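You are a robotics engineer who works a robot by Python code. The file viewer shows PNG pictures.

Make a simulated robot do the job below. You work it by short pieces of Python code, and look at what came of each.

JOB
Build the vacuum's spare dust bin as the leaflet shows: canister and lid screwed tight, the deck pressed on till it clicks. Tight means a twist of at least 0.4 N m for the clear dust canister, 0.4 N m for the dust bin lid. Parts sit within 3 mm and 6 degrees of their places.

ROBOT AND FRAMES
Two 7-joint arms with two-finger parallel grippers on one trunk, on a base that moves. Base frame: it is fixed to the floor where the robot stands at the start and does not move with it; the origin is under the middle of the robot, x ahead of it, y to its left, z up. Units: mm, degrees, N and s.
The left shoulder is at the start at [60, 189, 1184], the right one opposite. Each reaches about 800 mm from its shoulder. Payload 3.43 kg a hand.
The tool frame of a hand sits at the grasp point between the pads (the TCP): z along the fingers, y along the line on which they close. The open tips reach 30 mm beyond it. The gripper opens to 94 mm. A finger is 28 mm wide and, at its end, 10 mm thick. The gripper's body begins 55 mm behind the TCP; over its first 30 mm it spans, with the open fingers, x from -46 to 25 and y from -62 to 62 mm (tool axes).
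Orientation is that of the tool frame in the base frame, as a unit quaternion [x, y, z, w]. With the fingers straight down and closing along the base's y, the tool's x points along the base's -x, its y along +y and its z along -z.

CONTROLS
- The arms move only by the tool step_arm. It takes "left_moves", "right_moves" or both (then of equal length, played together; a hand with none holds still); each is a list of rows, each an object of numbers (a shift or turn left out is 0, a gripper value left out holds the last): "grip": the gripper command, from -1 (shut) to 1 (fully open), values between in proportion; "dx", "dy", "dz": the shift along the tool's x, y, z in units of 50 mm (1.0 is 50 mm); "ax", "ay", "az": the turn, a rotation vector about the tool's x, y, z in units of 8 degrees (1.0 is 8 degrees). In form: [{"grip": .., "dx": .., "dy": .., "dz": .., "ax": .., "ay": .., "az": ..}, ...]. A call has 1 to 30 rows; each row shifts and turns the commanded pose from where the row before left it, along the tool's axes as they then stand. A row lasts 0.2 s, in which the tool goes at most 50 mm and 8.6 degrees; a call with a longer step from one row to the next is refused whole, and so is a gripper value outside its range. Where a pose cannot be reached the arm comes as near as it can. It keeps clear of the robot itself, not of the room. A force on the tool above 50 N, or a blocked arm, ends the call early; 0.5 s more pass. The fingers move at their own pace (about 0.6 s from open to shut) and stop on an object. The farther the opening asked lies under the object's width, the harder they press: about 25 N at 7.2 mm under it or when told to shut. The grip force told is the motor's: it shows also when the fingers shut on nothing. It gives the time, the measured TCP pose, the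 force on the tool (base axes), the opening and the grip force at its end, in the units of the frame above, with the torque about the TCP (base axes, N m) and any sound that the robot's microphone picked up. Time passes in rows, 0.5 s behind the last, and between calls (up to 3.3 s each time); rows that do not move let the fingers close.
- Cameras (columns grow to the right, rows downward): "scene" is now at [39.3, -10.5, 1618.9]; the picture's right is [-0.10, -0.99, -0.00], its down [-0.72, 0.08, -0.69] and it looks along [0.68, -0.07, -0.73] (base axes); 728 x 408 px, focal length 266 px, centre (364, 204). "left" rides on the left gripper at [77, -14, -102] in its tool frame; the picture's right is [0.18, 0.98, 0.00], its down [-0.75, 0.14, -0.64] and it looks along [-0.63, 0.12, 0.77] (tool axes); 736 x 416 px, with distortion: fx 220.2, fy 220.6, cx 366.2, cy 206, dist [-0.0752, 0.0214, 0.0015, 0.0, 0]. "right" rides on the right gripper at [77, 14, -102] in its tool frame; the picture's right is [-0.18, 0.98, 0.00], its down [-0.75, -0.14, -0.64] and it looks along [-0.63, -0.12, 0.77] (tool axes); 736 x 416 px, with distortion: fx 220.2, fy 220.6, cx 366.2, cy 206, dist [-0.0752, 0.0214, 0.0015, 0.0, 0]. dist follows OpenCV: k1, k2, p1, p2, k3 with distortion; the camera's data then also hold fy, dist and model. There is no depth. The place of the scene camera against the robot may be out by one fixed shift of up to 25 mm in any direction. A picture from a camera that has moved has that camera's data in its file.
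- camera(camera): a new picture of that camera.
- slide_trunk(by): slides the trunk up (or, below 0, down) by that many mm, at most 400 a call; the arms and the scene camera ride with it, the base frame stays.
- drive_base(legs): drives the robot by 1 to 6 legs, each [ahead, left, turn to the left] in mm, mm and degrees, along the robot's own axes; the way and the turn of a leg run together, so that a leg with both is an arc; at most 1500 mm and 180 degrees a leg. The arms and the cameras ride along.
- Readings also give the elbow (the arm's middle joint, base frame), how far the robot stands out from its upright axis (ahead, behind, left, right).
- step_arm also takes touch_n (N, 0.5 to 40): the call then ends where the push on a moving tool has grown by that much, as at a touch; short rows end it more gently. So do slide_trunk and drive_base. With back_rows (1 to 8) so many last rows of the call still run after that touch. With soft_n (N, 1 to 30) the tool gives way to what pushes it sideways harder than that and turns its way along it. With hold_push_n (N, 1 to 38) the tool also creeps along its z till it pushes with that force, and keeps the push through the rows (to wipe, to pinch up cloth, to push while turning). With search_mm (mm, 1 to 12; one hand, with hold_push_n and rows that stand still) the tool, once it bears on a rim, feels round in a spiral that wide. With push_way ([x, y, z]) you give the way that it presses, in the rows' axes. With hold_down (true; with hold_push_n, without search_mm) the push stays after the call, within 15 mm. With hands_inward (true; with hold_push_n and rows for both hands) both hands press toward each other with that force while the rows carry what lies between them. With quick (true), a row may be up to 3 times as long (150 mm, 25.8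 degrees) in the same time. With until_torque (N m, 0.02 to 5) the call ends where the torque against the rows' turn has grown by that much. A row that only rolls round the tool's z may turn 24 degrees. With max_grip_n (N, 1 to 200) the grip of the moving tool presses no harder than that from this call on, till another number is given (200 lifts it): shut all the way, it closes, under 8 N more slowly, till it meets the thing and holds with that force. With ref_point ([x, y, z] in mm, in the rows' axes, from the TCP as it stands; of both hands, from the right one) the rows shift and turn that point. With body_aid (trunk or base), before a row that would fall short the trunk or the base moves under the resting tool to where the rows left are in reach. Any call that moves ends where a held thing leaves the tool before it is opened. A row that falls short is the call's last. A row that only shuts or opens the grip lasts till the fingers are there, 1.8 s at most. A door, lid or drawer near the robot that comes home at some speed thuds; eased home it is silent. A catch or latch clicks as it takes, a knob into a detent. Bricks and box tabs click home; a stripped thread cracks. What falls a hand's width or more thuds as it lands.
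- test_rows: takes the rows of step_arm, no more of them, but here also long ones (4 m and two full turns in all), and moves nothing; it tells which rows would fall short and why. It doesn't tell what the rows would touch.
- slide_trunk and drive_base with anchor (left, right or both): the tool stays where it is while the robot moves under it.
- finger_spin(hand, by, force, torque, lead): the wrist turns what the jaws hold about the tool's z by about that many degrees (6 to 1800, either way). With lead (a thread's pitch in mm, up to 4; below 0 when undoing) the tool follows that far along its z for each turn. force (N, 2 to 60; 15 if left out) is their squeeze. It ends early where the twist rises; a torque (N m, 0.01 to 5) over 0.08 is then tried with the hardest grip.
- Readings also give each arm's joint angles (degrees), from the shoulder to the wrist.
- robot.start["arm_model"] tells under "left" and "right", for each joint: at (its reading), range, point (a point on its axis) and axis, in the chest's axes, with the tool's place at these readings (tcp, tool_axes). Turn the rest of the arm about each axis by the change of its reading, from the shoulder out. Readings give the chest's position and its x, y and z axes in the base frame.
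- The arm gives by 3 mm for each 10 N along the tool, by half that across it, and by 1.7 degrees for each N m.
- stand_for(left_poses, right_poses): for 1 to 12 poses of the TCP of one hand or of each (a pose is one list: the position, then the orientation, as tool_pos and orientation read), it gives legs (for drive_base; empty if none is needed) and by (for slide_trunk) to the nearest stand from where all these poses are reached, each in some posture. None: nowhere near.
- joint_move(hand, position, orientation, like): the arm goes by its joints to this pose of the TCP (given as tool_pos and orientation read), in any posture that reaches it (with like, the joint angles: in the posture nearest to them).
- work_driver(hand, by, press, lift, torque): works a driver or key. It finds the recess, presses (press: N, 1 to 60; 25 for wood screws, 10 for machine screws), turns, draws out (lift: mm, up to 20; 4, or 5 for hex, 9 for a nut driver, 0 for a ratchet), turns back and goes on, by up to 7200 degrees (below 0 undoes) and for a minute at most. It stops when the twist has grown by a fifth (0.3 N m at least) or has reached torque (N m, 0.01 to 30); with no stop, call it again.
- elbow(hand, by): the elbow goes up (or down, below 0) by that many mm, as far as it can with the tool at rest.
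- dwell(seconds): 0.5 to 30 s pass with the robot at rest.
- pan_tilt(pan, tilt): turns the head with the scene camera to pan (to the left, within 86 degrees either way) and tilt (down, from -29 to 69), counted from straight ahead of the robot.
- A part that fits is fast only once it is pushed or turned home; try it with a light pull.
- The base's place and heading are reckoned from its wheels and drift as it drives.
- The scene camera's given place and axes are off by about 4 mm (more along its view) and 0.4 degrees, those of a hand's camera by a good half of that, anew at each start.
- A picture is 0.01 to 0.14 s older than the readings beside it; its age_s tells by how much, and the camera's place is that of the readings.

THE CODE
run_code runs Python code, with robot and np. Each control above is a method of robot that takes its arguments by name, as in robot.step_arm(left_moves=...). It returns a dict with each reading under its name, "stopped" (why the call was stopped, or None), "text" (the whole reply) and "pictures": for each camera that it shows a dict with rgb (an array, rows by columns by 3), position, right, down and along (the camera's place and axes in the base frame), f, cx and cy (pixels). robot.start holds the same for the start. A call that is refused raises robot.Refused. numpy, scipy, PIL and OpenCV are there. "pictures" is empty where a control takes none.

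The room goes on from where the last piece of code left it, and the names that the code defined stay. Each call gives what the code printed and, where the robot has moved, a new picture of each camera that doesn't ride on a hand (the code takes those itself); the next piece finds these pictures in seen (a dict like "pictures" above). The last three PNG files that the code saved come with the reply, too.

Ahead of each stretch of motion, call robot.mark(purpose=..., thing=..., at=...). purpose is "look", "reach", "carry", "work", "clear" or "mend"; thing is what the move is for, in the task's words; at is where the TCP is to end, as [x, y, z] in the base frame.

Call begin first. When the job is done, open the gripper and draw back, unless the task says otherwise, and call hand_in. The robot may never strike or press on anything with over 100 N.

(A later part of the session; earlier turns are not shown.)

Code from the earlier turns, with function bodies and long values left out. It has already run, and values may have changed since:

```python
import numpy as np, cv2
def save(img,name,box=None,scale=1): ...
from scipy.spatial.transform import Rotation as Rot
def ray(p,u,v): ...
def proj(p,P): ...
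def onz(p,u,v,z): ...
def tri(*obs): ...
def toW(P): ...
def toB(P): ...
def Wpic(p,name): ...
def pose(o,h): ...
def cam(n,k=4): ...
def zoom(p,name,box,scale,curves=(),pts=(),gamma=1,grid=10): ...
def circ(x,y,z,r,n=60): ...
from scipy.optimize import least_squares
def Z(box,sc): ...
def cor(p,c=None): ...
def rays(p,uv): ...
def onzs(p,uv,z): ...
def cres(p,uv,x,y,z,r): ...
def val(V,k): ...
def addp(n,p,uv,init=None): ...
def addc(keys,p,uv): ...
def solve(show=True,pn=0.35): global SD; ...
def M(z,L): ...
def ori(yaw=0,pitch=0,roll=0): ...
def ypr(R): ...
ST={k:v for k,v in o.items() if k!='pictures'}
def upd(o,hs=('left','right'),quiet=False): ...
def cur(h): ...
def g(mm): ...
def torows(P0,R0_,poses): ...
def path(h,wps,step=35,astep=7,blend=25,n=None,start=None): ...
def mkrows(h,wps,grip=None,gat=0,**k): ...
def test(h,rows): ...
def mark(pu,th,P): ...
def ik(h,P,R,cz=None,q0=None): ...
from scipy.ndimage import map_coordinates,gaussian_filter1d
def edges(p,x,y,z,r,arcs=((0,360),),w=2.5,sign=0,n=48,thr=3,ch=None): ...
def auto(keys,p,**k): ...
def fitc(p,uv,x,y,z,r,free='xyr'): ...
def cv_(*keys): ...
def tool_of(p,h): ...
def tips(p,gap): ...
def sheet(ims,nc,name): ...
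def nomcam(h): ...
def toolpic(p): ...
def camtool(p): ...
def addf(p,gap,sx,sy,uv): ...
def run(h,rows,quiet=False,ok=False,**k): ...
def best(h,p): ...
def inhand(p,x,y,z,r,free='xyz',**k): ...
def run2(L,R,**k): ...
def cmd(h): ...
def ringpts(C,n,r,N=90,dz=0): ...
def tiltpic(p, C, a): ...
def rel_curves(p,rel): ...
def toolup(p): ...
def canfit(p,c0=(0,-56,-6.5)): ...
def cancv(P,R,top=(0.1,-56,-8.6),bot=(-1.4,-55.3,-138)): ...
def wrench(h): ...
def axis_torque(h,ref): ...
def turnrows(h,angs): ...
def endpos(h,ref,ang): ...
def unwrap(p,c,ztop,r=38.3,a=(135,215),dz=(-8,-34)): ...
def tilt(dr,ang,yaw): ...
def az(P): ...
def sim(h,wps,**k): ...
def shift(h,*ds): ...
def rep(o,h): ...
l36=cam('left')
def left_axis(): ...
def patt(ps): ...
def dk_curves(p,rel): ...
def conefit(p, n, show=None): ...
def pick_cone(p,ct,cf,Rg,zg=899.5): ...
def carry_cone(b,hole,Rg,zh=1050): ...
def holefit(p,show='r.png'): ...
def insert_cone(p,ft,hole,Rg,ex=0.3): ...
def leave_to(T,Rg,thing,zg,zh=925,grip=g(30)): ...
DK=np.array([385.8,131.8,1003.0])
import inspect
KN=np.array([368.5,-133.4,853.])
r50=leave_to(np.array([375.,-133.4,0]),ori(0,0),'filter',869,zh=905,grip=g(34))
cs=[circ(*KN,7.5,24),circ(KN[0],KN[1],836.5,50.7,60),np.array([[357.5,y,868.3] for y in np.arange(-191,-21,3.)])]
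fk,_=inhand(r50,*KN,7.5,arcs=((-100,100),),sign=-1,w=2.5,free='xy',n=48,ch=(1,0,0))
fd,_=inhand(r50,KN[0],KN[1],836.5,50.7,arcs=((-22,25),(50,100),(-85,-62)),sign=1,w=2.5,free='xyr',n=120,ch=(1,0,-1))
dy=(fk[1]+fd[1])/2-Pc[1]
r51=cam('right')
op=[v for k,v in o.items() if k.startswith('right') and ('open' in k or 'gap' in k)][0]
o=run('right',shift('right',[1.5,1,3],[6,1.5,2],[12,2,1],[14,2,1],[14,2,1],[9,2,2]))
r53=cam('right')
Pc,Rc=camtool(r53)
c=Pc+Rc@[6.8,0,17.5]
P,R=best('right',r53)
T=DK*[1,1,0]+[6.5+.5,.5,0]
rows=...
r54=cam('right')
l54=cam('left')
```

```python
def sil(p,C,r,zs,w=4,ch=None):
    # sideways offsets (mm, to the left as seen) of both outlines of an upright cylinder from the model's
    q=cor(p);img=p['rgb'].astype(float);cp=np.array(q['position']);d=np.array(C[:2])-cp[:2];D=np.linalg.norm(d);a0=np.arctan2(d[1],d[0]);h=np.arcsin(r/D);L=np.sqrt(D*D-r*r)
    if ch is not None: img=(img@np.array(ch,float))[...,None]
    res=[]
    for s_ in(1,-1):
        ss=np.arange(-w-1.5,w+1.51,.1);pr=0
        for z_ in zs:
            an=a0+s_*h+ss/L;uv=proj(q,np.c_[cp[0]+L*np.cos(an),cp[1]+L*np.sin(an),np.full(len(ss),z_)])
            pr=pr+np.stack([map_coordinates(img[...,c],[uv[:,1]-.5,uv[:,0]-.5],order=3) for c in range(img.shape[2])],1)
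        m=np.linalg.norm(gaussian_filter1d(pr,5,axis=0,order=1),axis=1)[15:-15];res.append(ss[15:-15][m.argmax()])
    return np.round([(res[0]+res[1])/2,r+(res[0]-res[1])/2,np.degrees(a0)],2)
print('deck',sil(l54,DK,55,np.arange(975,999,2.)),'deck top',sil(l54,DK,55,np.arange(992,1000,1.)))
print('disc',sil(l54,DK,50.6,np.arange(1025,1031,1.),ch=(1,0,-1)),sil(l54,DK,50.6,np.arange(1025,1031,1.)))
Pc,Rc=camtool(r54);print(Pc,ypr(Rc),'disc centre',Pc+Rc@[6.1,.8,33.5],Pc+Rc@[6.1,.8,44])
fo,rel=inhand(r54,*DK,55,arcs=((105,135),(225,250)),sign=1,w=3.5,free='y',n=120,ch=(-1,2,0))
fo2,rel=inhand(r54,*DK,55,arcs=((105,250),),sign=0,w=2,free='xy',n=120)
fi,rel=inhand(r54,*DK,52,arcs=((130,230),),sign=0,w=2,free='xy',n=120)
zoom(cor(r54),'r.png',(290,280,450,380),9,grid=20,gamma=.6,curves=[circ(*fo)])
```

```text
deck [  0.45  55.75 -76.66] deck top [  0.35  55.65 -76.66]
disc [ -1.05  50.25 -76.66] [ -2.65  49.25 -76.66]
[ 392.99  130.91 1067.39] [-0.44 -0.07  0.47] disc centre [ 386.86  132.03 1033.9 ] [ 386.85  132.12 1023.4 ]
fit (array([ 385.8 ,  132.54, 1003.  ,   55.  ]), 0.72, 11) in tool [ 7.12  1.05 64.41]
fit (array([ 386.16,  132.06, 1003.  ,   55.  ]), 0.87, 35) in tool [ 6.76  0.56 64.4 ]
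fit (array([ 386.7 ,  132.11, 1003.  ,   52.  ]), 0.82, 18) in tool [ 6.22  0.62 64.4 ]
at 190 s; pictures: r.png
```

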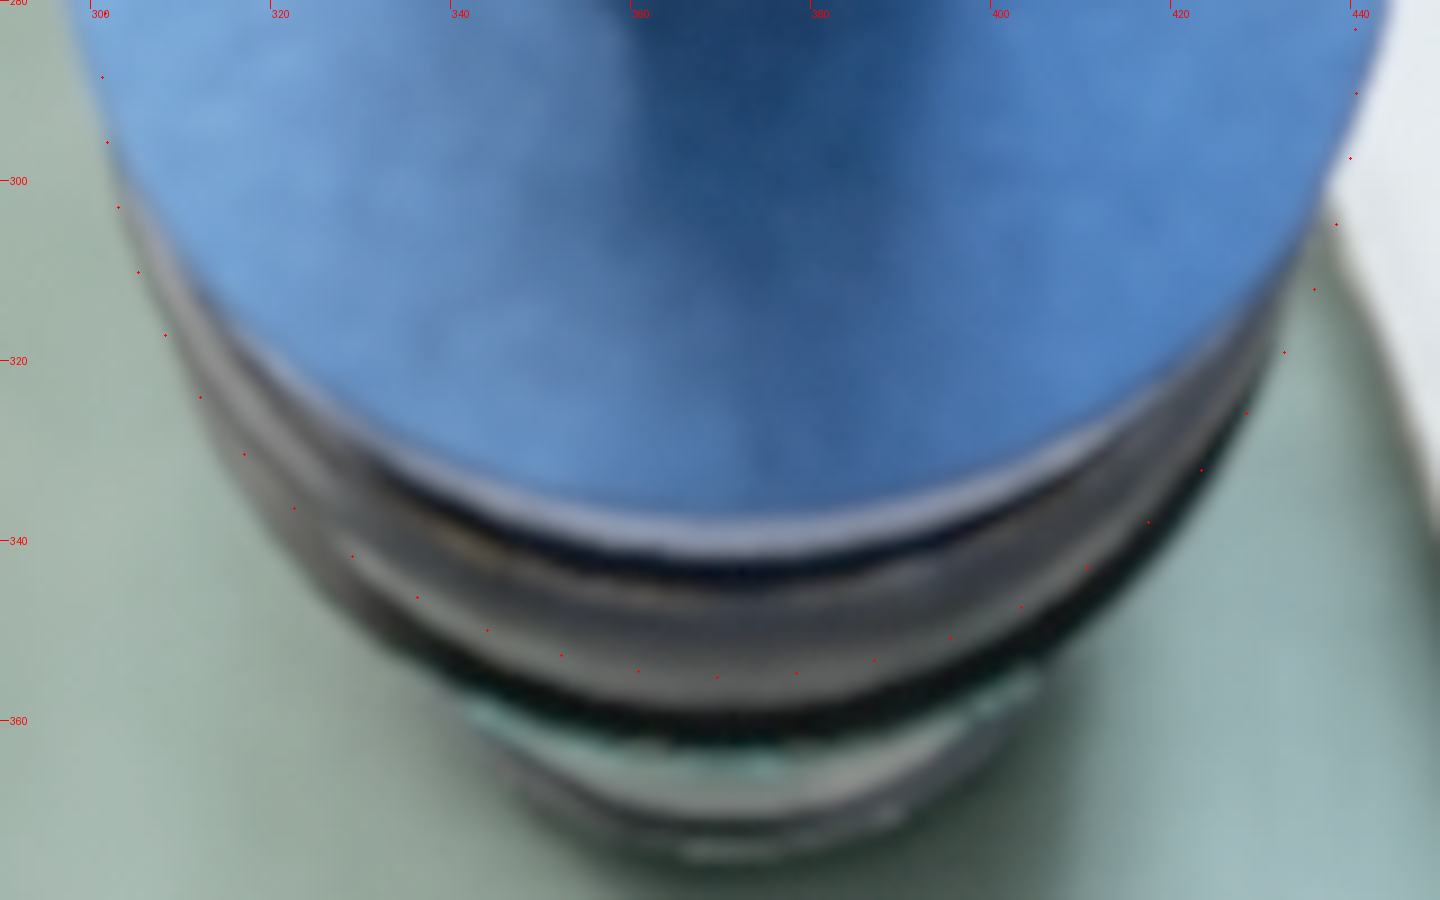

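```python
P,R=best('right',r54);T=(P+[.7,.7,0])*[1,1,0]
Rg=Rot.from_matrix([R,ori(0,0)]).mean().as_matrix()
zs=[1062,1057,1052,1049,1046.5,1044,1040,1036,1033,1031,1029.5,1028,1026.5]
o=run('right',torows(P,R,[(T+[0,0,z_],Rg) for z_ in zs]),touch_n=3)
r55=cam('right');l55=cam('left')
zoom(cor(r55),'r.png',(270,180,470,380),5.5,grid=20,gamma=.7)
zoom(cor(l55),'l.png',(315,165,445,270),8,grid=20,curves=[circ(*DK,55)]);print(camtool(r55)[0])
```

```text
t 193.0 stopped: stopped in row 13 (right hand): the force on the tool changed by as much as was asked; the commanded pose now lies on the row's line, as far along as the tool got chest z 1283.6 ["right joints allow a turn about the tool's z of: [120.0, -210.0]", "stopped in row 13 (right hand): the force on the tool changed by as much as was asked; the commanded pose now lies on the row's line, as far along as the tool got"]
  right [ 393.04  133.41 1028.8 ] ypr [ 0.03 -0.01 -0.11] F [-0.66  0.75  0.  ] M [ 0.02 -0.02  0.  ] gap 15.0 14.8 q [-43.8, 42.7, 25.2, 74.7, 0.0, 37.4, 43.7]
[ 392.73  131.97 1029.07]
at 193 s; pictures: scene, r.png, l.png
```

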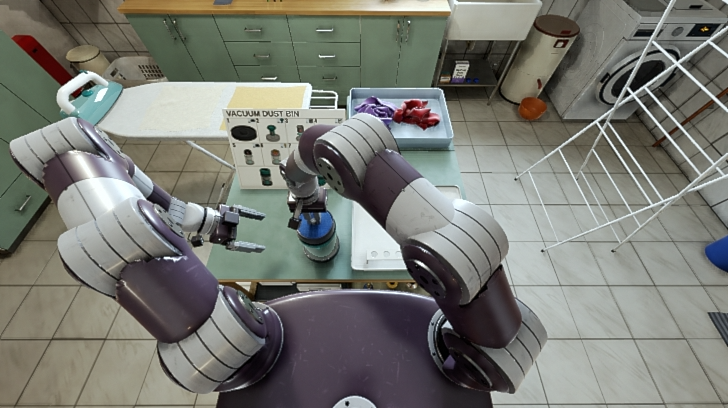

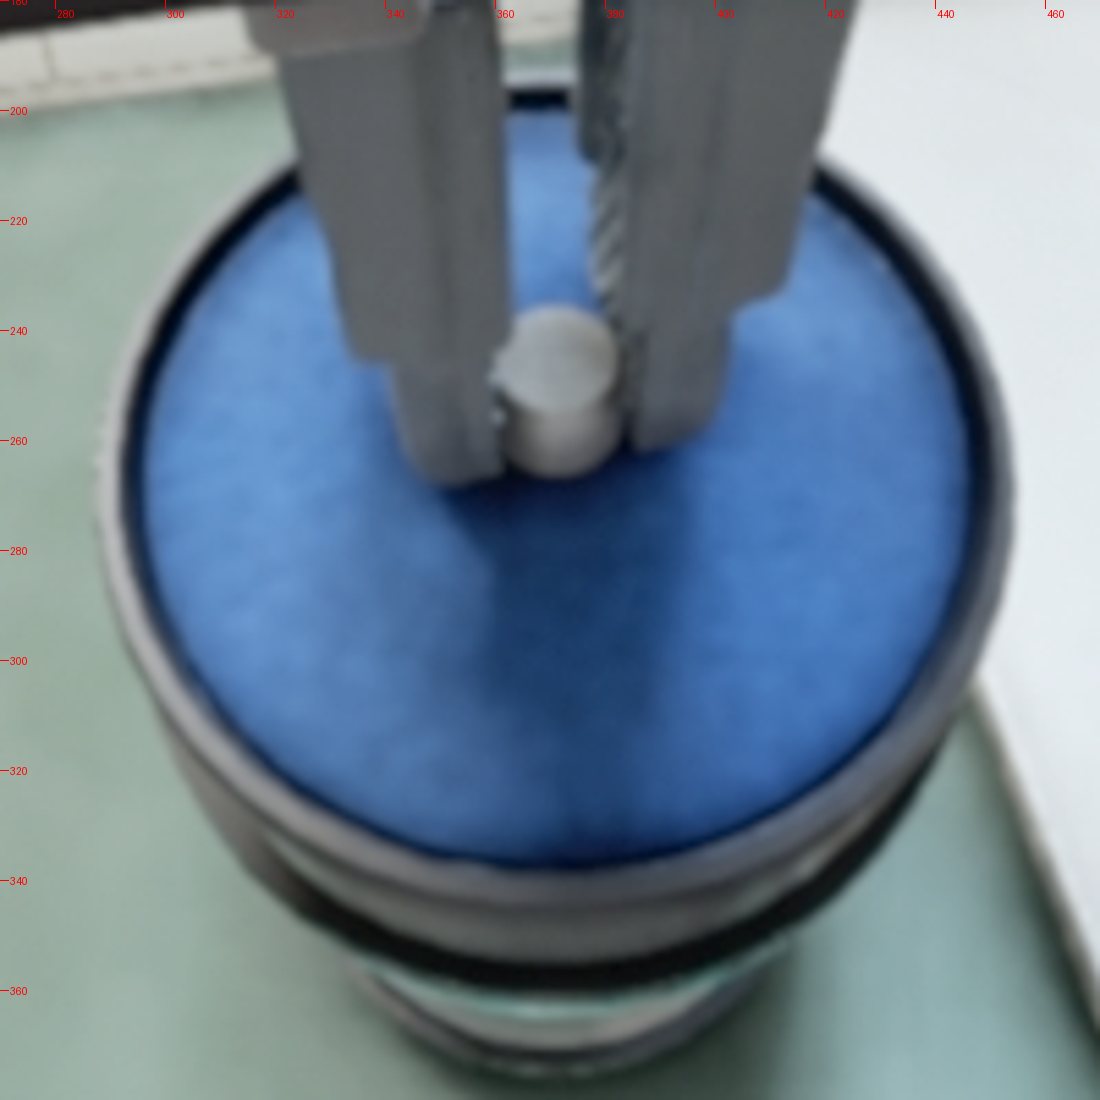

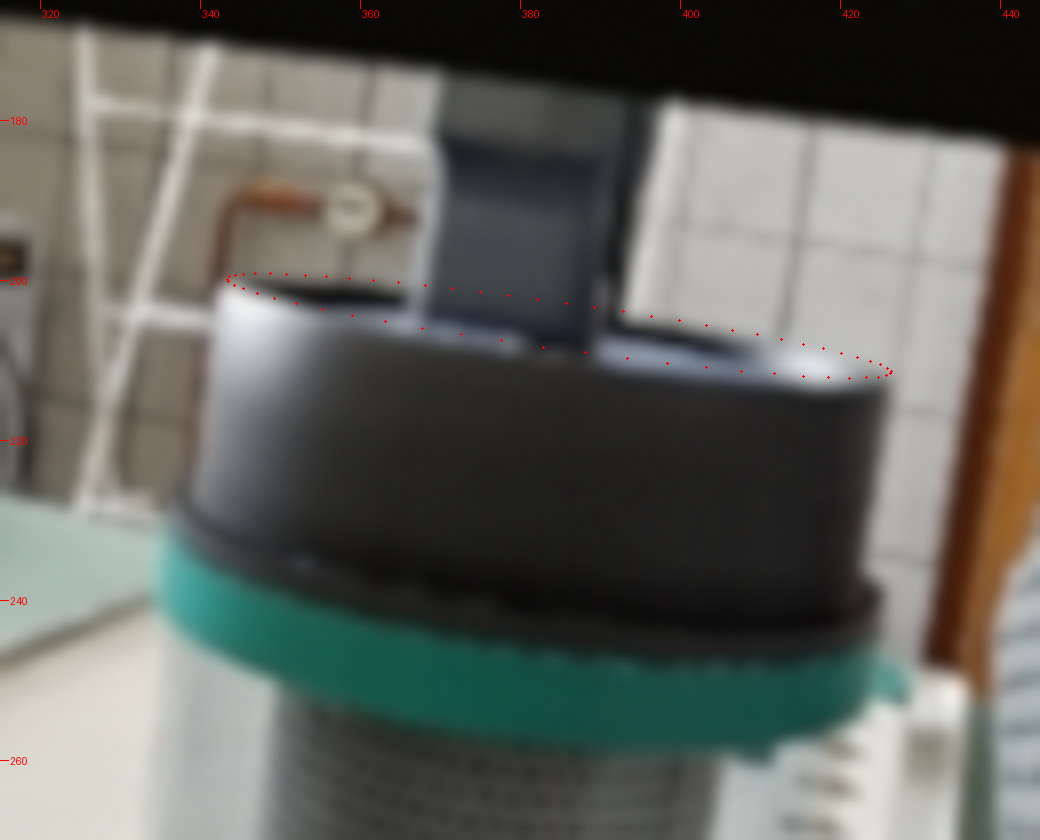

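```python
LD=np.array([383,-284,850.])
cands=[]
for n,v in list(globals().items()):
    if isinstance(v,dict) and 'rgb' in v and 'name' in v and n[0] in 'rl' and n[1:].isdigit():
        q=cor(v);uv=proj(q,LD)[0];d=LD-np.array(q['position'])
        if d@np.array(q['along'])>0 and 20<uv[0]<716 and 20<uv[1]<400 and np.linalg.norm(d)<460: cands.append((n,uv.round(),np.array(q['position']).round(),round(np.linalg.norm(d))))
for c in cands: print(c)
ims=[];BX={}
for n in ('r1','r50','r51','r53','r14','r29'):
    q=cor(globals()[n]);uv=proj(q,LD)[0];BX[n]=(int(uv[0])-80,int(uv[1])-65,int(uv[0])+80,int(uv[1])+65)
    ims.append(zoom(q,None,BX[n],4,grid=20,curves=[circ(*LD,59.5),circ(LD[0],LD[1],826,59.5)],pts=[[352,-284,868],[413,-284,868]]))
sheet(ims,3,'r.png');print(BX)
```

```text
('r1', array([402., 305.]), array([ 273., -204., 1271.]), 443)
('r2', array([402., 305.]), array([ 273., -204., 1271.]), 443)
('l8', array([609., 237.]), array([ 407.,   24., 1056.]), 371)
('l9', array([661., 224.]), array([ 422.,   14., 1007.]), 340)
('l10', array([662., 224.]), array([ 422.,   15., 1007.]), 340)
('l11', array([625., 245.]), array([ 423.,   14., 1045.]), 358)
('r3', array([402., 304.]), array([ 273., -203., 1271.]), 443)
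('r4', array([402., 305.]), array([ 273., -204., 1271.]), 442)
('r5', array([402., 305.]), array([ 273., -203., 1271.]), 443)
('r11', array([111., 236.]), array([ 478.,   95., 1092.]), 460)
('r12', array([111., 232.]), array([ 482.,   90., 1090.]), 455)
('r13', array([110., 232.]), array([ 481.,   89., 1087.]), 453)
('r14', array([101., 226.]), array([ 482.,   90., 1076.]), 448)
('r29', array([244., 297.]), array([ 478., -361., 1033.]), 220)
('r30', array([221., 272.]), array([ 475., -364.,  991.]), 186)
('r31', array([221., 272.]), array([ 475., -364.,  991.]), 186)
('r32', array([234., 281.]), array([ 475., -365., 1008.]), 200)
('r39', array([640., 258.]), array([ 343.,  -20., 1027.]), 320)
('r50', array([528., 226.]), array([ 297., -120., 1010.]), 245)
('r51', array([554., 200.]), array([ 298., -118.,  974.]), 224)
('r52', array([553., 200.]), array([ 298., -119.,  974.]), 224)
('r53', array([619., 268.]), array([ 355., -107.,  982.]), 223)
{'r1': (322, 240, 482, 370), 'r50': (447, 160, 607, 290), 'r51': (474, 134, 634, 264), 'r53': (539, 202, 699, 332), 'r14': (21, 160, 181, 290), 'r29': (163, 232, 323, 362)}
at 193 s; pictures: r.png
```

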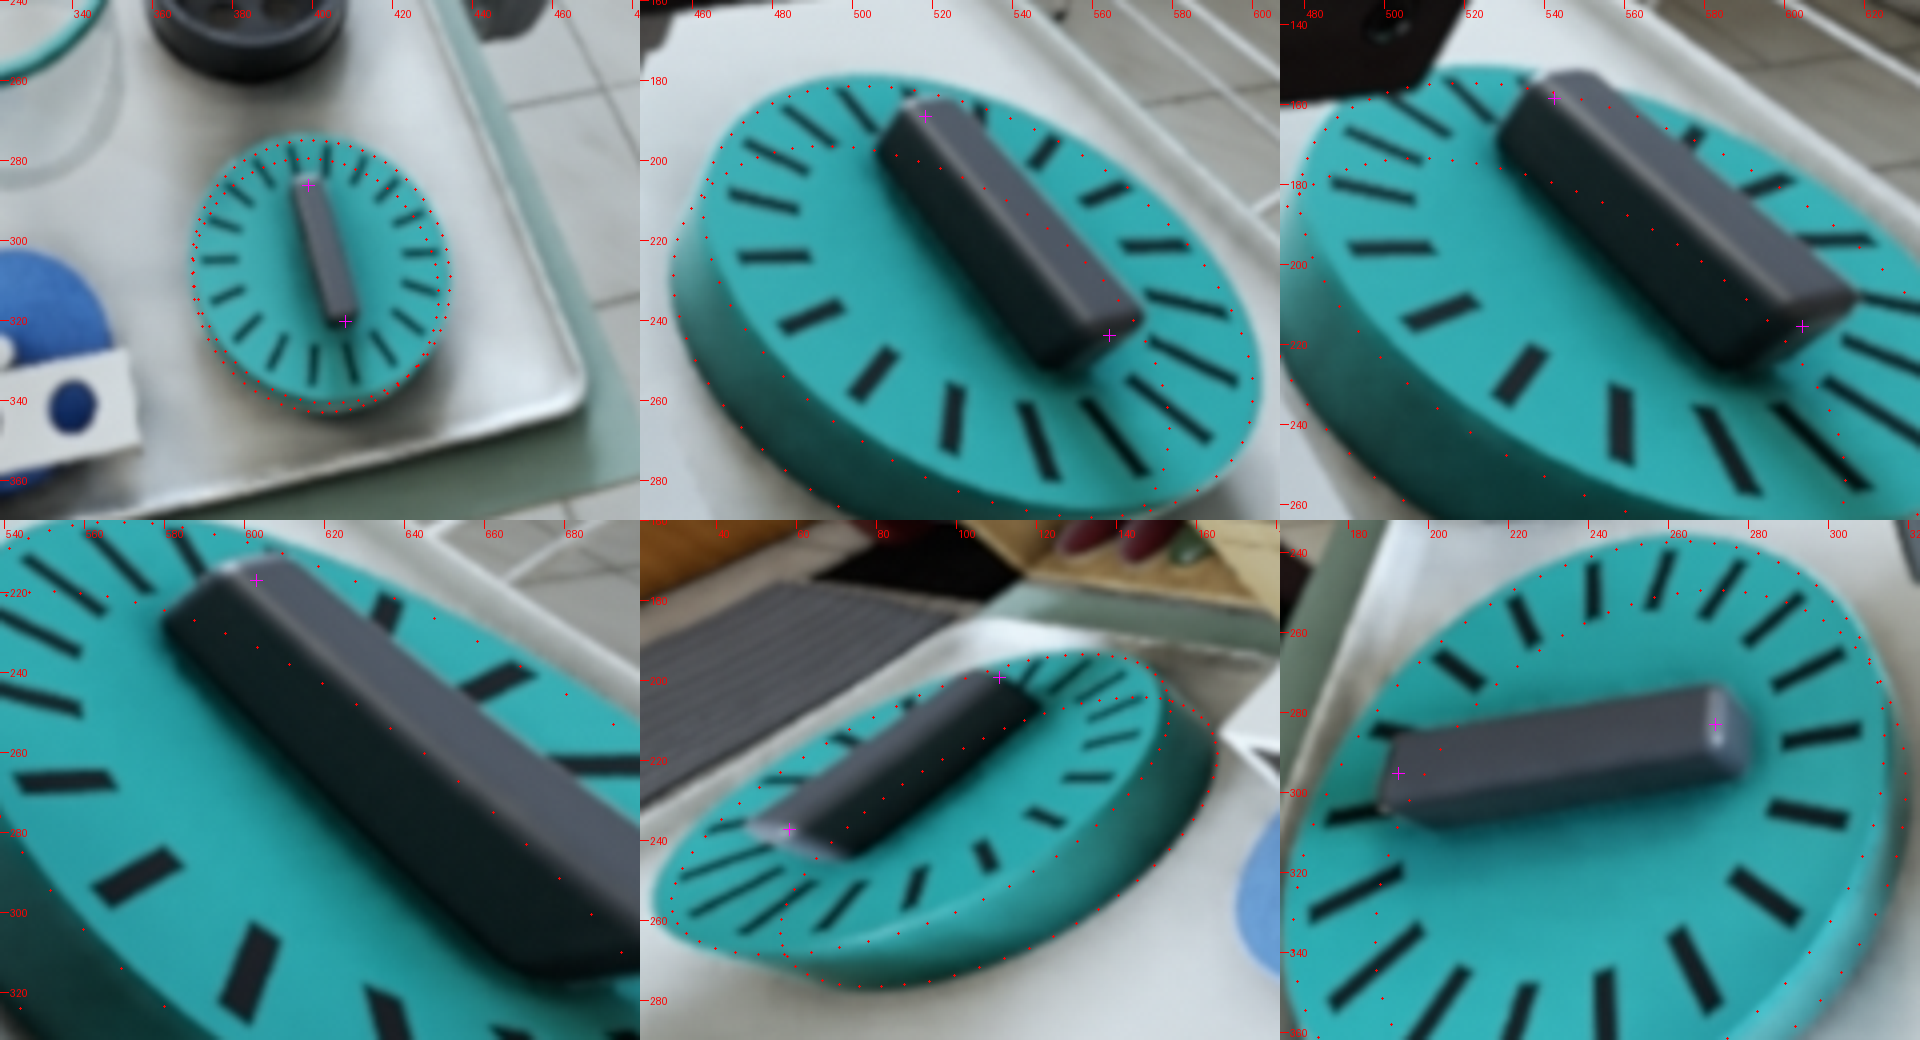

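```python
P,R=cur('right');mark('clear','filter',P+[0,0,40])
run('right',[{'grip':g(36)}],quiet=True)
T=np.array([383.,-284,0]);mark('reach','dust bin lid',T+[0,0,885])
P,R=cur('right')
rows=mkrows('right',[(P+[0,0,36],ori(0,0)),(np.array([388,20,1068.]),ori(0,0)),(T+[0,0,955],ori(0,0)),(T+[0,0,914],ori(0,0))],step=36,blend=12)
assert test('right',rows).startswith('every')
run('right',rows,max_grip_n=200)
r56=cam('right')
bar=lambda x,y,z,a=32,b=6.5:np.array([[x+i,y+j,z] for i in np.linspace(-a,a,17) for j in(-b,b)]+[[x+i,y+j,z] for i in(-a,a) for j in np.linspace(-b,b,5)])
zoom(cor(r56),'r.png',(270,180,470,370),5.5,grid=20,curves=[circ(383,-284,853,59.5),bar(383,-284,872)])
s=cam('scene');zoom(cor(s),'s.png',(280,180,480,290),6,grid=20,gamma=.7);print(camtool(r56)[0])
```

```text
TEST every row is in reach
t 197.2 stopped: None chest z 1283.0 ["right joints allow a turn about the tool's z of: [350.0, -150.0]"]
  right [ 383.71 -286.06  911.5 ] ypr [0.14 0.14 0.22] F [ 0.62 -0.44  0.1 ] M [-0.03 -0.01 -0.01] gap 35.9 0.1 q [17.3, 41.7, 43.8, 87.0, 2.8, 7.5, -20.2]
[ 382.68 -286.75  912.18]
at 197 s; pictures: scene, r.png, s.png
```

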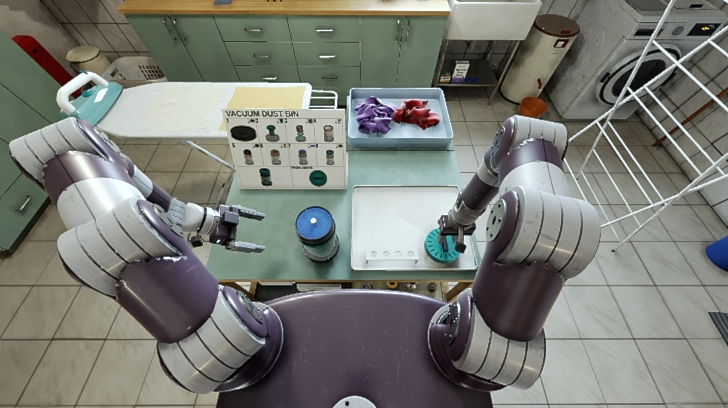

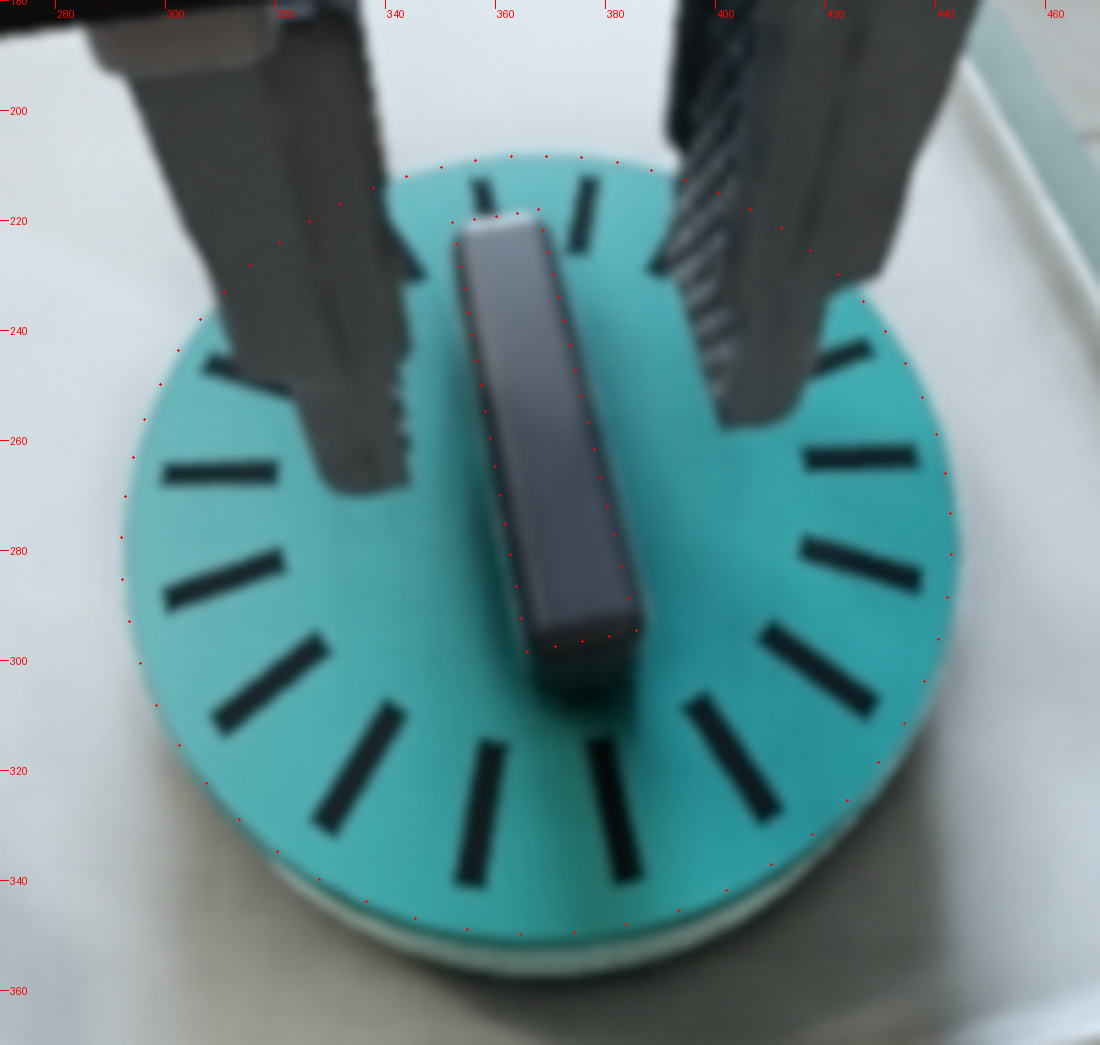

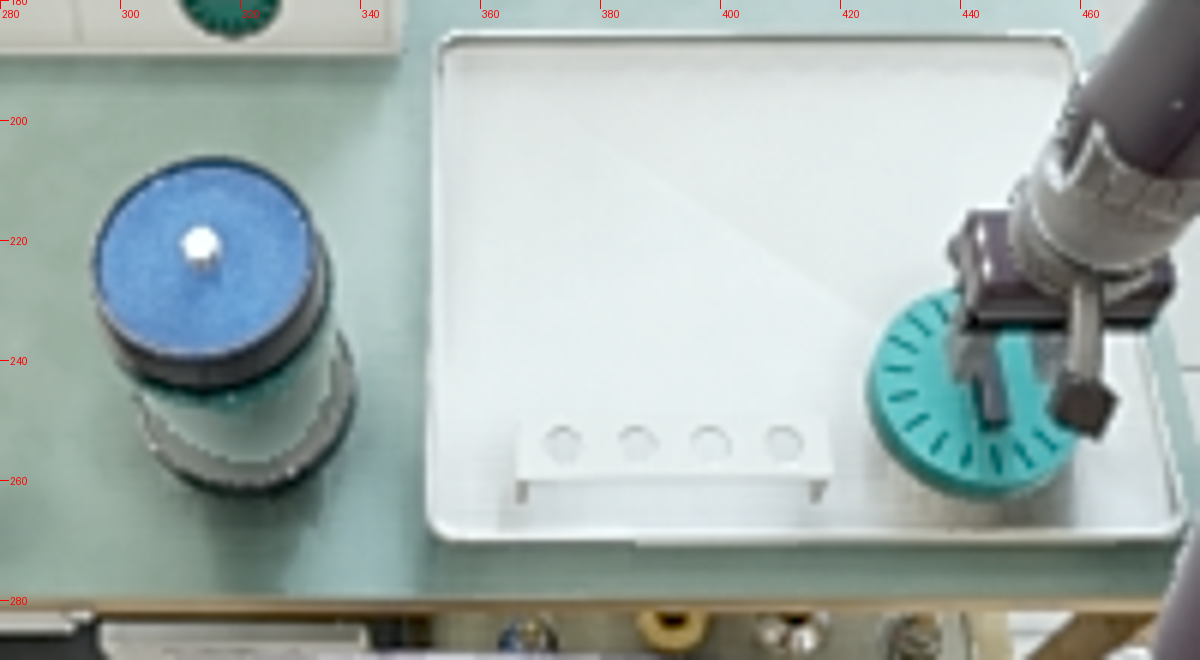

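```python
from scipy import ndimage as ndi
def vents(p,c,show=False):
    # centroids of the lid's printed slots, on the plane z=c[2]
    q=cor(p);gx=np.arange(-60,60.01,.25);X,Y=np.meshgrid(gx,gx,indexing='ij')
    uv=proj(q,np.c_[X.ravel()+c[0],Y.ravel()+c[1],np.full(X.size,c[2])])
    G=map_coordinates(p['rgb'][...,1].astype(float),[uv[:,1]-.5,uv[:,0]-.5],order=1).reshape(X.shape)
    bg=ndi.grey_closing(G,size=(29,29));rr=np.hypot(X,Y)
    m=(G<.62*bg)&(rr<58)&(rr>30);lab,n=ndi.label(m);out=[]
    for i in range(1,n+1):
        k=lab==i;A=k.sum()/16
        if 30<A<75 and 13<np.ptp(rr[k])<19: out.append([X[k].mean()+c[0],Y[k].mean()+c[1]])
    out=np.array(out)
    def res(v):
        d=out-v[:2];a=np.arctan2(d[:,1],d[:,0]);da=(a-v[3]+np.pi/20)%(np.pi/10)-np.pi/20
        return np.r_[np.hypot(*d.T)-v[2],da*v[2]]
    a=np.arctan2(out[:,1]-c[1],out[:,0]-c[0]);a0=np.angle(np.exp(20j*a).mean())/20
    S=least_squares(res,[c[0],c[1],45,a0],loss='soft_l1',f_scale=.3)
    return np.r_[S.x[:3],np.degrees(S.x[3])],len(out),round(float(np.sqrt(np.mean(S.fun**2))),2)
for z_ in (851,853,855):
    print(z_)
    for n in ('r56','r50','r51','r53','r29','r30','r32','r1'):
        try: print(' ',n,vents(globals()[n],[383,-284,z_]))
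        except Exception as ex: print(n,ex)
```

```text
851
  r56 (array([ 383.18, -284.63,   46.85,   -8.47]), 11, 2.9)
  r50 (array([ 384.99, -286.64,   47.25,  -11.27]), 16, 2.8)
  r51 (array([ 382.94, -283.48,   44.37,   -5.47]), 13, 3.64)
  r53 (array([ 384.22, -286.05,   47.31,   -7.55]), 11, 2.68)
  r29 (array([ 382.22, -283.15,   47.12,    7.76]), 16, 2.76)
  r30 (array([ 381.06, -284.07,   46.88,    8.91]), 16, 2.7)
  r32 (array([ 380.25, -283.55,   47.35,   -0.04]), 16, 3.22)
r1 too many indices for array: array is 1-dimensional, but 2 were indexed
853
  r56 (array([ 382.22, -284.49,   46.26,   -8.47]), 11, 2.86)
  r50 (array([ 383.92, -284.58,   46.7 ,    6.73]), 16, 2.77)
  r51 (array([ 384.86, -286.71,   47.3 ,    4.79]), 15, 3.67)
  r53 (array([ 383.69, -283.98,   46.92,   -9.  ]), 11, 2.35)
  r29 (array([ 383.29, -283.94,   46.6 ,    8.76]), 16, 2.71)
  r30 (array([ 382.39, -285.27,   46.21,  -10.09]), 16, 2.7)
  r32 (array([ 381.3 , -284.55,   46.8 ,    8.83]), 16, 2.72)
r1 too many indices for array: array is 1-dimensional, but 2 were indexed
855
  r56 (array([ 387.07, -286.14,   49.17,   -1.14]), 11, 2.3)
  r50 (array([ 382.82, -282.57,   46.12,  -10.24]), 16, 2.76)
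  r51 (array([ 383.44, -284.27,   46.71,    6.28]), 14, 2.74)
  r53 (array([ 383.24, -281.25,   46.21,   -9.  ]), 11, 2.31)
  r29 (array([ 384.34, -284.79,   46.09,   -9.24]), 16, 2.68)
  r30 (array([ 383.75, -286.36,   45.54,   -9.08]), 16, 2.63)
  r32 (array([ 382.5 , -285.57,   46.2 ,   -9.16]), 16, 2.68)
r1 too many indices for array: array is 1-dimensional, but 2 were indexed
at 197 s; pictures: none, as the robot has not moved
```

```python
src=inspect.getsource(vents).replace('np.pi/20','np.pi/18').replace('np.pi/10','np.pi/9').replace('20j*a).mean())/20','18j*a).mean())/18')
exec(src)
for z_ in (851,853,855):
    print(z_)
    for n in ('r56','r50','r51','r53','r29','r30','r32'):
        try: print(' ',n,vents(globals()[n],[383,-284,z_]))
        except Exception as ex: print(n,ex)
inhand(r56,382.5,-284.3,853,60,arcs=((-15,15),(50,300)),sign=0,w=2,free='xyr',n=90)
inhand(r56,382.5,-284.3,826,60,arcs=((150,210),),sign=-1,w=2,free='x',n=90)
```

```text
851
  r56 (array([ 383.92, -284.84,   47.3 ,    0.7 ]), 11, 0.09)
  r50 (array([ 385.03, -286.63,   47.28,    0.63]), 16, 0.12)
  r51 (array([ 383.35, -281.59,   43.15,   -9.23]), 13, 3.92)
  r53 (array([ 384.26, -285.79,   47.26,    0.69]), 11, 0.11)
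  r29 (array([ 382.23, -283.03,   47.14,    0.76]), 16, 0.06)
  r30 (array([ 381.04, -284.02,   46.91,    0.9 ]), 16, 0.06)
  r32 (array([ 380.11, -283.48,   47.4 ,    0.83]), 16, 0.07)
853
  r56 (array([ 382.96, -284.7 ,   46.71,    0.69]), 11, 0.1)
  r50 (array([ 383.95, -284.56,   46.72,    0.63]), 16, 0.14)
  r51 (array([ 385.02, -286.94,   47.46,    0.92]), 15, 2.7)
  r53 (array([ 383.82, -283.06,   46.54,    0.7 ]), 11, 0.1)
  r29 (array([ 383.28, -283.89,   46.63,    0.75]), 16, 0.06)
  r30 (array([ 382.38, -285.16,   46.23,    0.9 ]), 16, 0.05)
  r32 (array([ 381.28, -284.5 ,   46.83,    0.83]), 16, 0.05)
855
  r56 (array([ 381.98, -284.53,   46.15,    0.7 ]), 11, 0.09)
  r50 (array([ 382.85, -282.46,   46.15,    0.63]), 16, 0.14)
  r51 (array([ 383.54, -284.18,   46.74,    0.88]), 14, 0.26)
  r53 (array([ 383.37, -280.32,   45.83,    0.69]), 11, 0.1)
  r29 (array([ 384.33, -284.74,   46.11,    0.76]), 16, 0.06)
  r30 (array([ 383.73, -286.31,   45.57,    0.9 ]), 16, 0.06)
  r32 (array([ 382.49, -285.53,   46.23,    0.83]), 16, 0.05)
fit (array([ 382.84, -284.61,  853.  ,   59.84]), 0.37, 64) in tool [-0.05  1.82 59.19]
fit (array([ 381.83, -284.3 ,  826.  ,   60.  ]), 0.27, 15) in tool [ 1.02  1.98 86.19]
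at 197 s; pictures: none, as the robot has not moved
```

```python
Pc,Rc=camtool(r56);P,R=best('right',r56);T=np.array([P[0]+382.7-Pc[0],P[1]-284.65-.7-Pc[1],0]);Rg=ori(.7,0)
run('right',torows(P,R,[(T+[0,0,z_],Rg) for z_ in (906,896,888,885)]),quiet=True)
r57=cam('right');v=vents(r57,[383,-284,853]);Pc,Rc=camtool(r57);e=Rc.T@(np.r_[v[0][:2],853]-Pc);print(v,Pc,'lid in tool',e)
assert abs(e[0])<1.8 and abs(e[1]-.7)<2
o=run('right',[{'grip':-1}])
mark('carry','dust bin lid',DK+[0,0,48])
o=run('right',shift('right',[0,0,5],[0,0,12]))
r58=cam('right');Pc,Rc=camtool(r58);c=Pc+Rc@[0,0,e[2]];v=vents(r58,c);print(v,'lid in tool',Rc.T@(np.r_[v[0][:2],c[2]]-Pc))
sheet([zoom(cor(x),None,(260,170,480,380),4,grid=20) for x in(r57,r58)],2,'r.png')
```

```text
(array([ 382.86, -283.14,   46.32,    0.91]), 12, 1.02) [ 382.98 -284.33  884.03] lid in tool [ 0.1   1.07 31.03]
t 198.8 stopped: None chest z 1283.0 ["right joints allow a turn about the tool's z of: [350.0, -150.0]"]
  right [ 382.65 -284.3   884.3 ] ypr [0.49 0.02 0.23] F [-0.24 -0.66  0.6 ] M [-0.04  0.01  0.01] gap 15.4 25.0 q [17.0, 46.9, 44.1, 83.2, 2.6, 5.8, -20.1]
t 199.7 stopped: None chest z 1283.0 ["right joints allow a turn about the tool's z of: [190.0, -150.0]"]
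  right [ 382.21 -284.92  900.8 ] ypr [0.49 0.02 0.23] F [-1.01 -0.4  -0.6 ] M [ 0.04  0.02 -0.02] gap 15.4 24.9 q [17.0, 43.6, 44.0, 85.7, 2.1, 6.7, -19.7]
(array([ 383.25, -283.47,   46.51,    0.74]), 12, 0.05) lid in tool [-0.42  0.72 31.04]
at 200 s; pictures: scene, r.png
```

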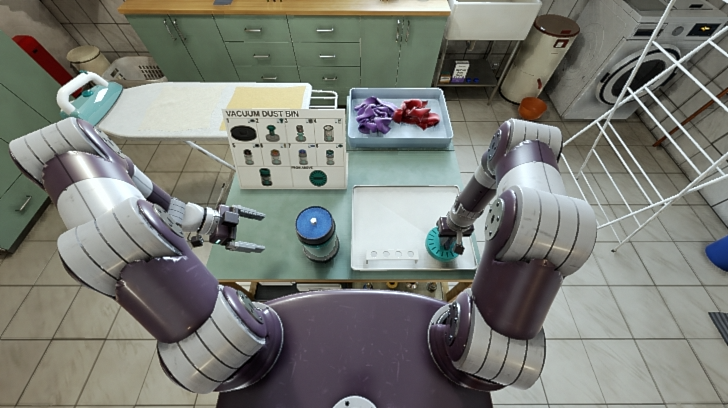

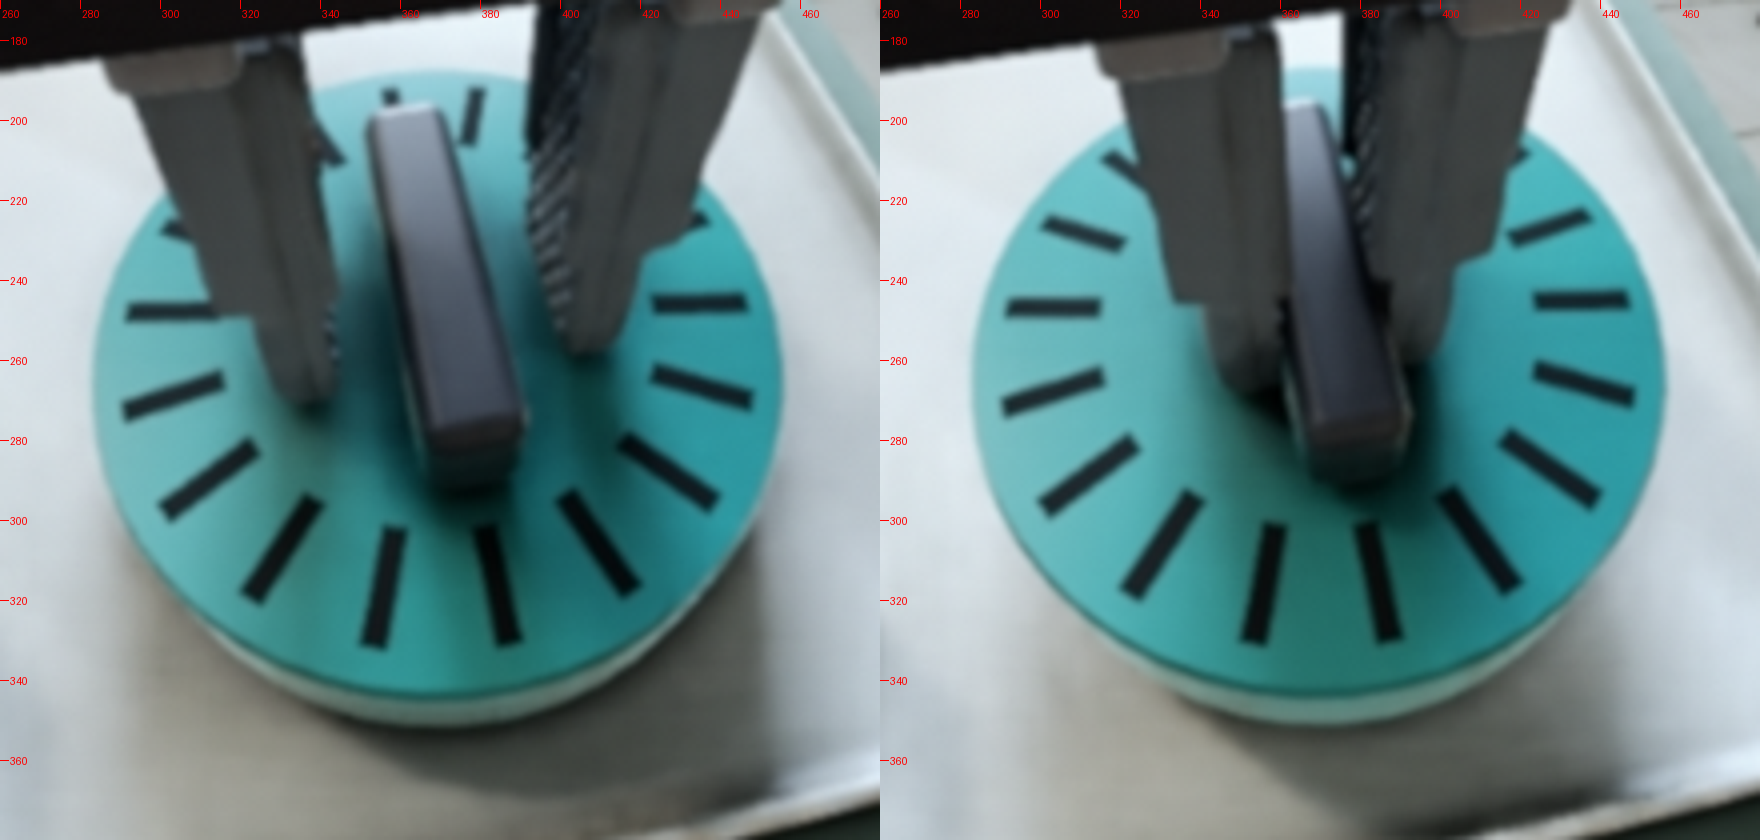

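```python
P,R=best('right',r58);T=np.array([386.2,132.,0])
rows=mkrows('right',[(P+[0,0,55],ori(22,0)),(np.array([385,-40,1102.]),ori(130,0)),(T+[0,0,1102],ori(198,0)),(T+[0,0,1073],ori(208,0))],step=26,astep=8.2,blend=16,start=(P,R))
print(len(rows));t_=test('right',rows)
assert t_.startswith('every')
run('right',rows)
r59=cam('right');l59=cam('left');Pc,Rc=camtool(r59);print(Pc,ypr(Rc))
zoom(cor(r59),'r.png',(260,170,480,400),5,grid=20,gamma=.7,curves=[circ(DK[0],DK[1],961,60.5),circ(DK[0],DK[1],842,63)])
zoom(cor(l59),'l.png',(315,155,445,270),8,grid=20,curves=[circ(*DK,55),circ(DK[0],DK[1],Pc[2]-58,59.8)])
print('deck',sil(l59,DK,55,np.arange(975,999,2.)),'lid',sil(l59,DK,59.8,np.arange(1019,1030,1.),ch=(1,-1,0)),sil(l59,DK,59.8,np.arange(1019,1030,1.)))
print('earlier left hold',camtool(l36)[0],ypr(camtool(l36)[1]))
```

```text
27
TEST every row is in reach
t 205.5 stopped: None chest z 1283.5 ["right joints allow a turn about the tool's z of: [330.0, 0.0]"]
  right [ 388.17  133.12 1071.1 ] ypr [-151.9     0.04    0.11] F [ 0.03  0.61 -2.2 ] M [0.   0.01 0.  ] gap 15.4 25.1 q [-44.5, 36.8, 24.7, 77.2, -0.1, 41.3, -163.6]
[ 385.92  133.42 1070.58] [-151.88    0.06    0.04]
deck [  0.45  55.75 -76.64] lid [  0.25  60.65 -76.64] [ -0.2   60.5  -76.64]
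earlier left hold [326.09 179.67 861.44] [-34.55  34.94  -1.12]
at 206 s; pictures: scene, r.png, l.png
```

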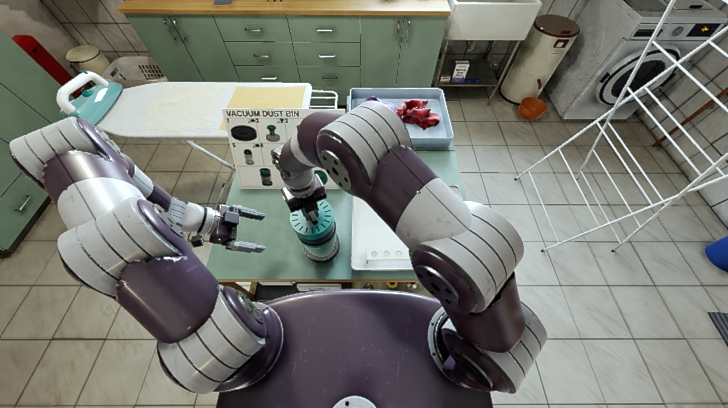

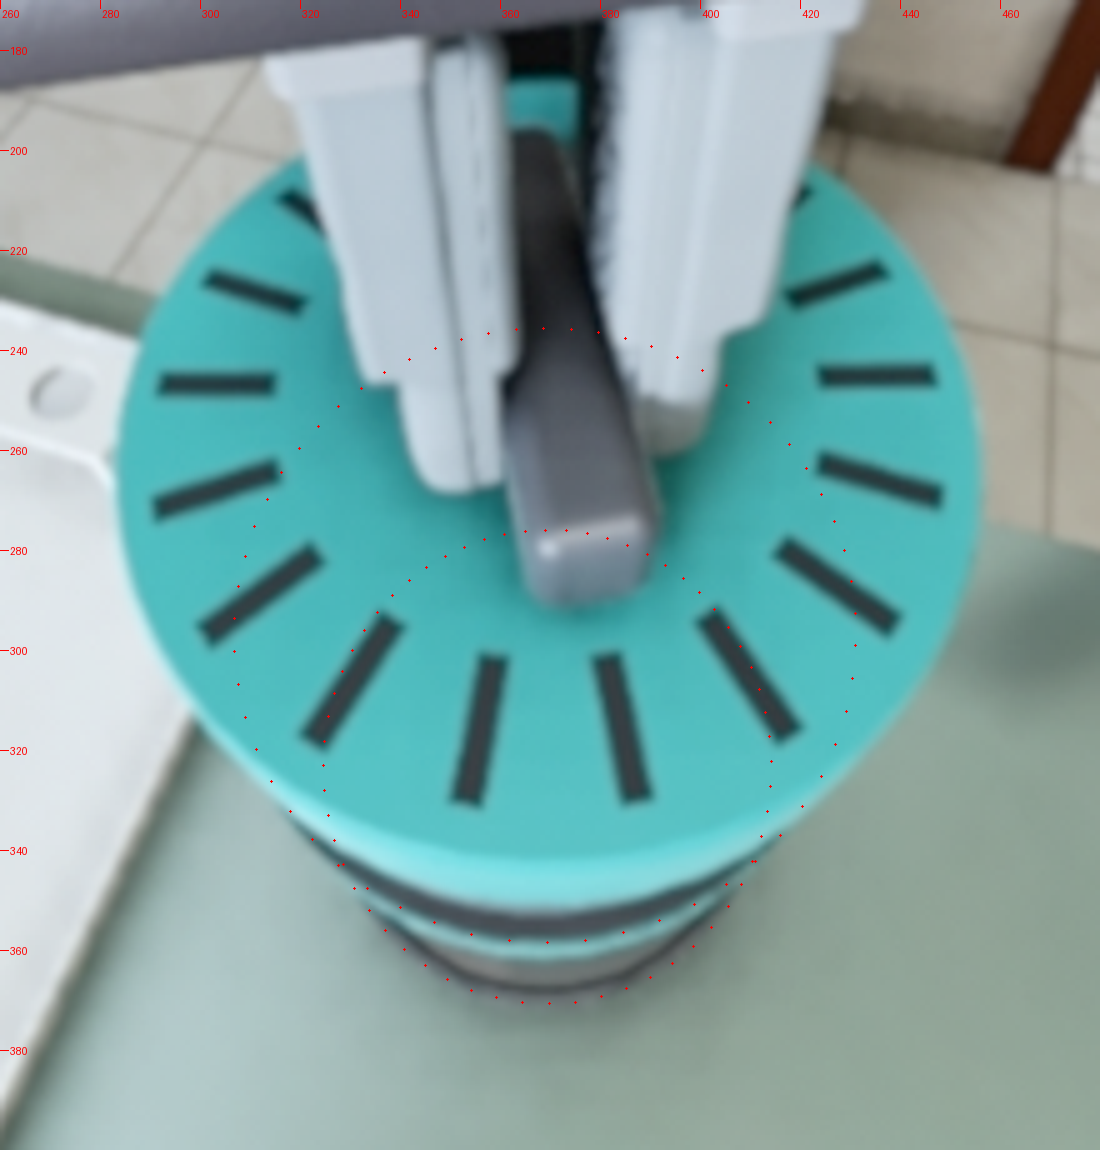

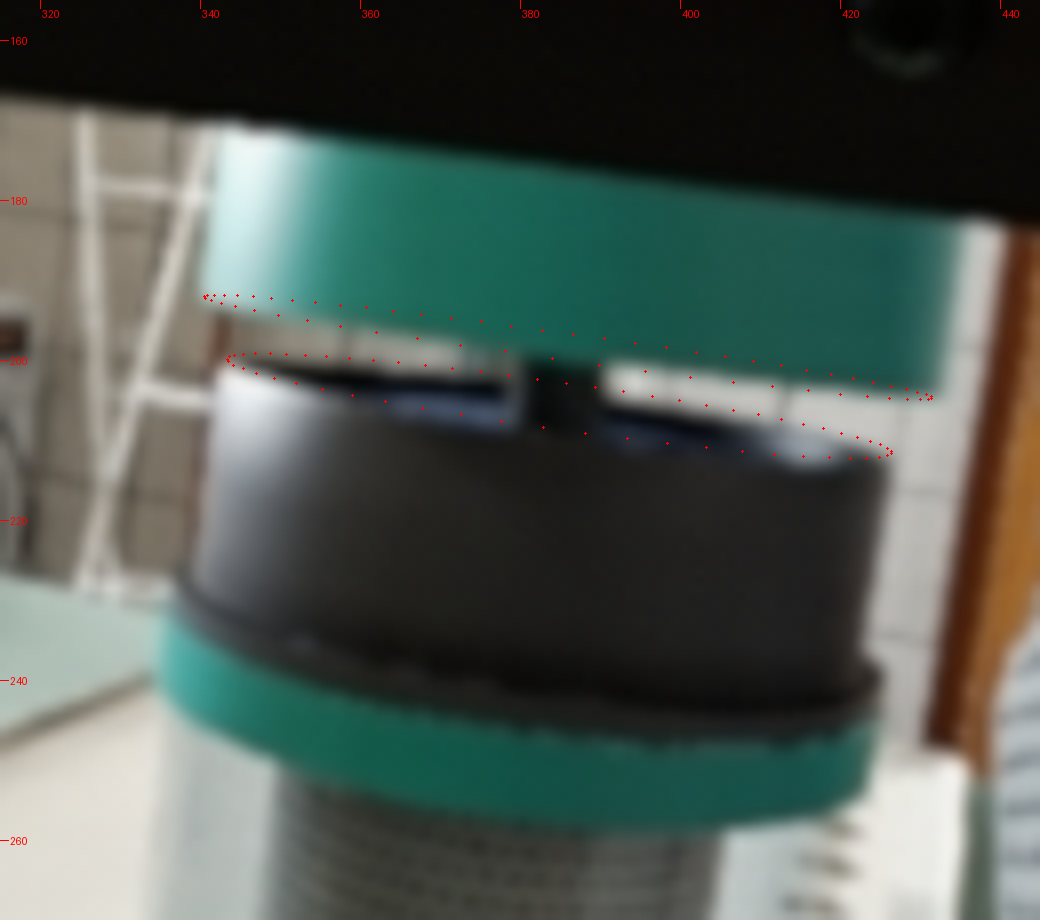

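```python
P,R=best('right',r59);T=(P+[.3,-.4,0])*[1,1,0];Rg=ori(208,0)
zs=[1067,1063,1060.5,1058,1055.5,1053,1050.5,1048,1046,1044]
o=run('right',torows(P,R,[(T+[0,0,z_],Rg) for z_ in zs]),touch_n=4)
r60=cam('right');l60=cam('left');Pc,Rc=camtool(r60);print(Pc,ypr(Rc))
zoom(cor(l60),'l.png',(315,155,445,270),8,grid=20,curves=[circ(*DK,55),circ(DK[0],DK[1],Pc[2]-58,59.8)])
print('deck',sil(l60,DK,55,np.arange(972,985,2.)),'lid',sil(l60,DK,59.8,Pc[2]-np.arange(38,52,1.),ch=(1,-1,0)),'can',sil(l60,DK,57.5,np.arange(890,935,2.)))
zoom(cor(l60),'l2.png',(260,150,500,360),4.5,grid=20,curves=[circ(DK[0],DK[1],z_,r_) for z_,r_ in((949,60.5),(900,58),(842,63))])
```

```text
t 207.5 stopped: stopped in row 7 (right hand): the force on the tool changed by as much as was asked; the commanded pose now lies on the row's line, as far along as the tool got chest z 1283.5 ["right joints allow a turn about the tool's z of: [330.0, 0.0]", "stopped in row 7 (right hand): the force on the tool changed by as much as was asked; the commanded pose now lies on the row's line, as far along as the tool got"]
  right [ 386.54  132.65 1054.7 ] ypr [-152.04   -0.07    0.15] F [-0.44 -0.62  0.2 ] M [-0.01 -0.06  0.01] gap 15.4 25.4 q [-44.4, 38.6, 25.4, 76.5, -0.1, 39.4, -163.5]
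[ 386.39  132.29 1054.95] [-151.96   -0.01    0.17]
deck [ -0.1   55.9  -76.62] lid [  0.35  60.35 -76.62] can [ -3.05  56.55 -76.62]
at 207 s; pictures: scene, l.png, l2.png
```

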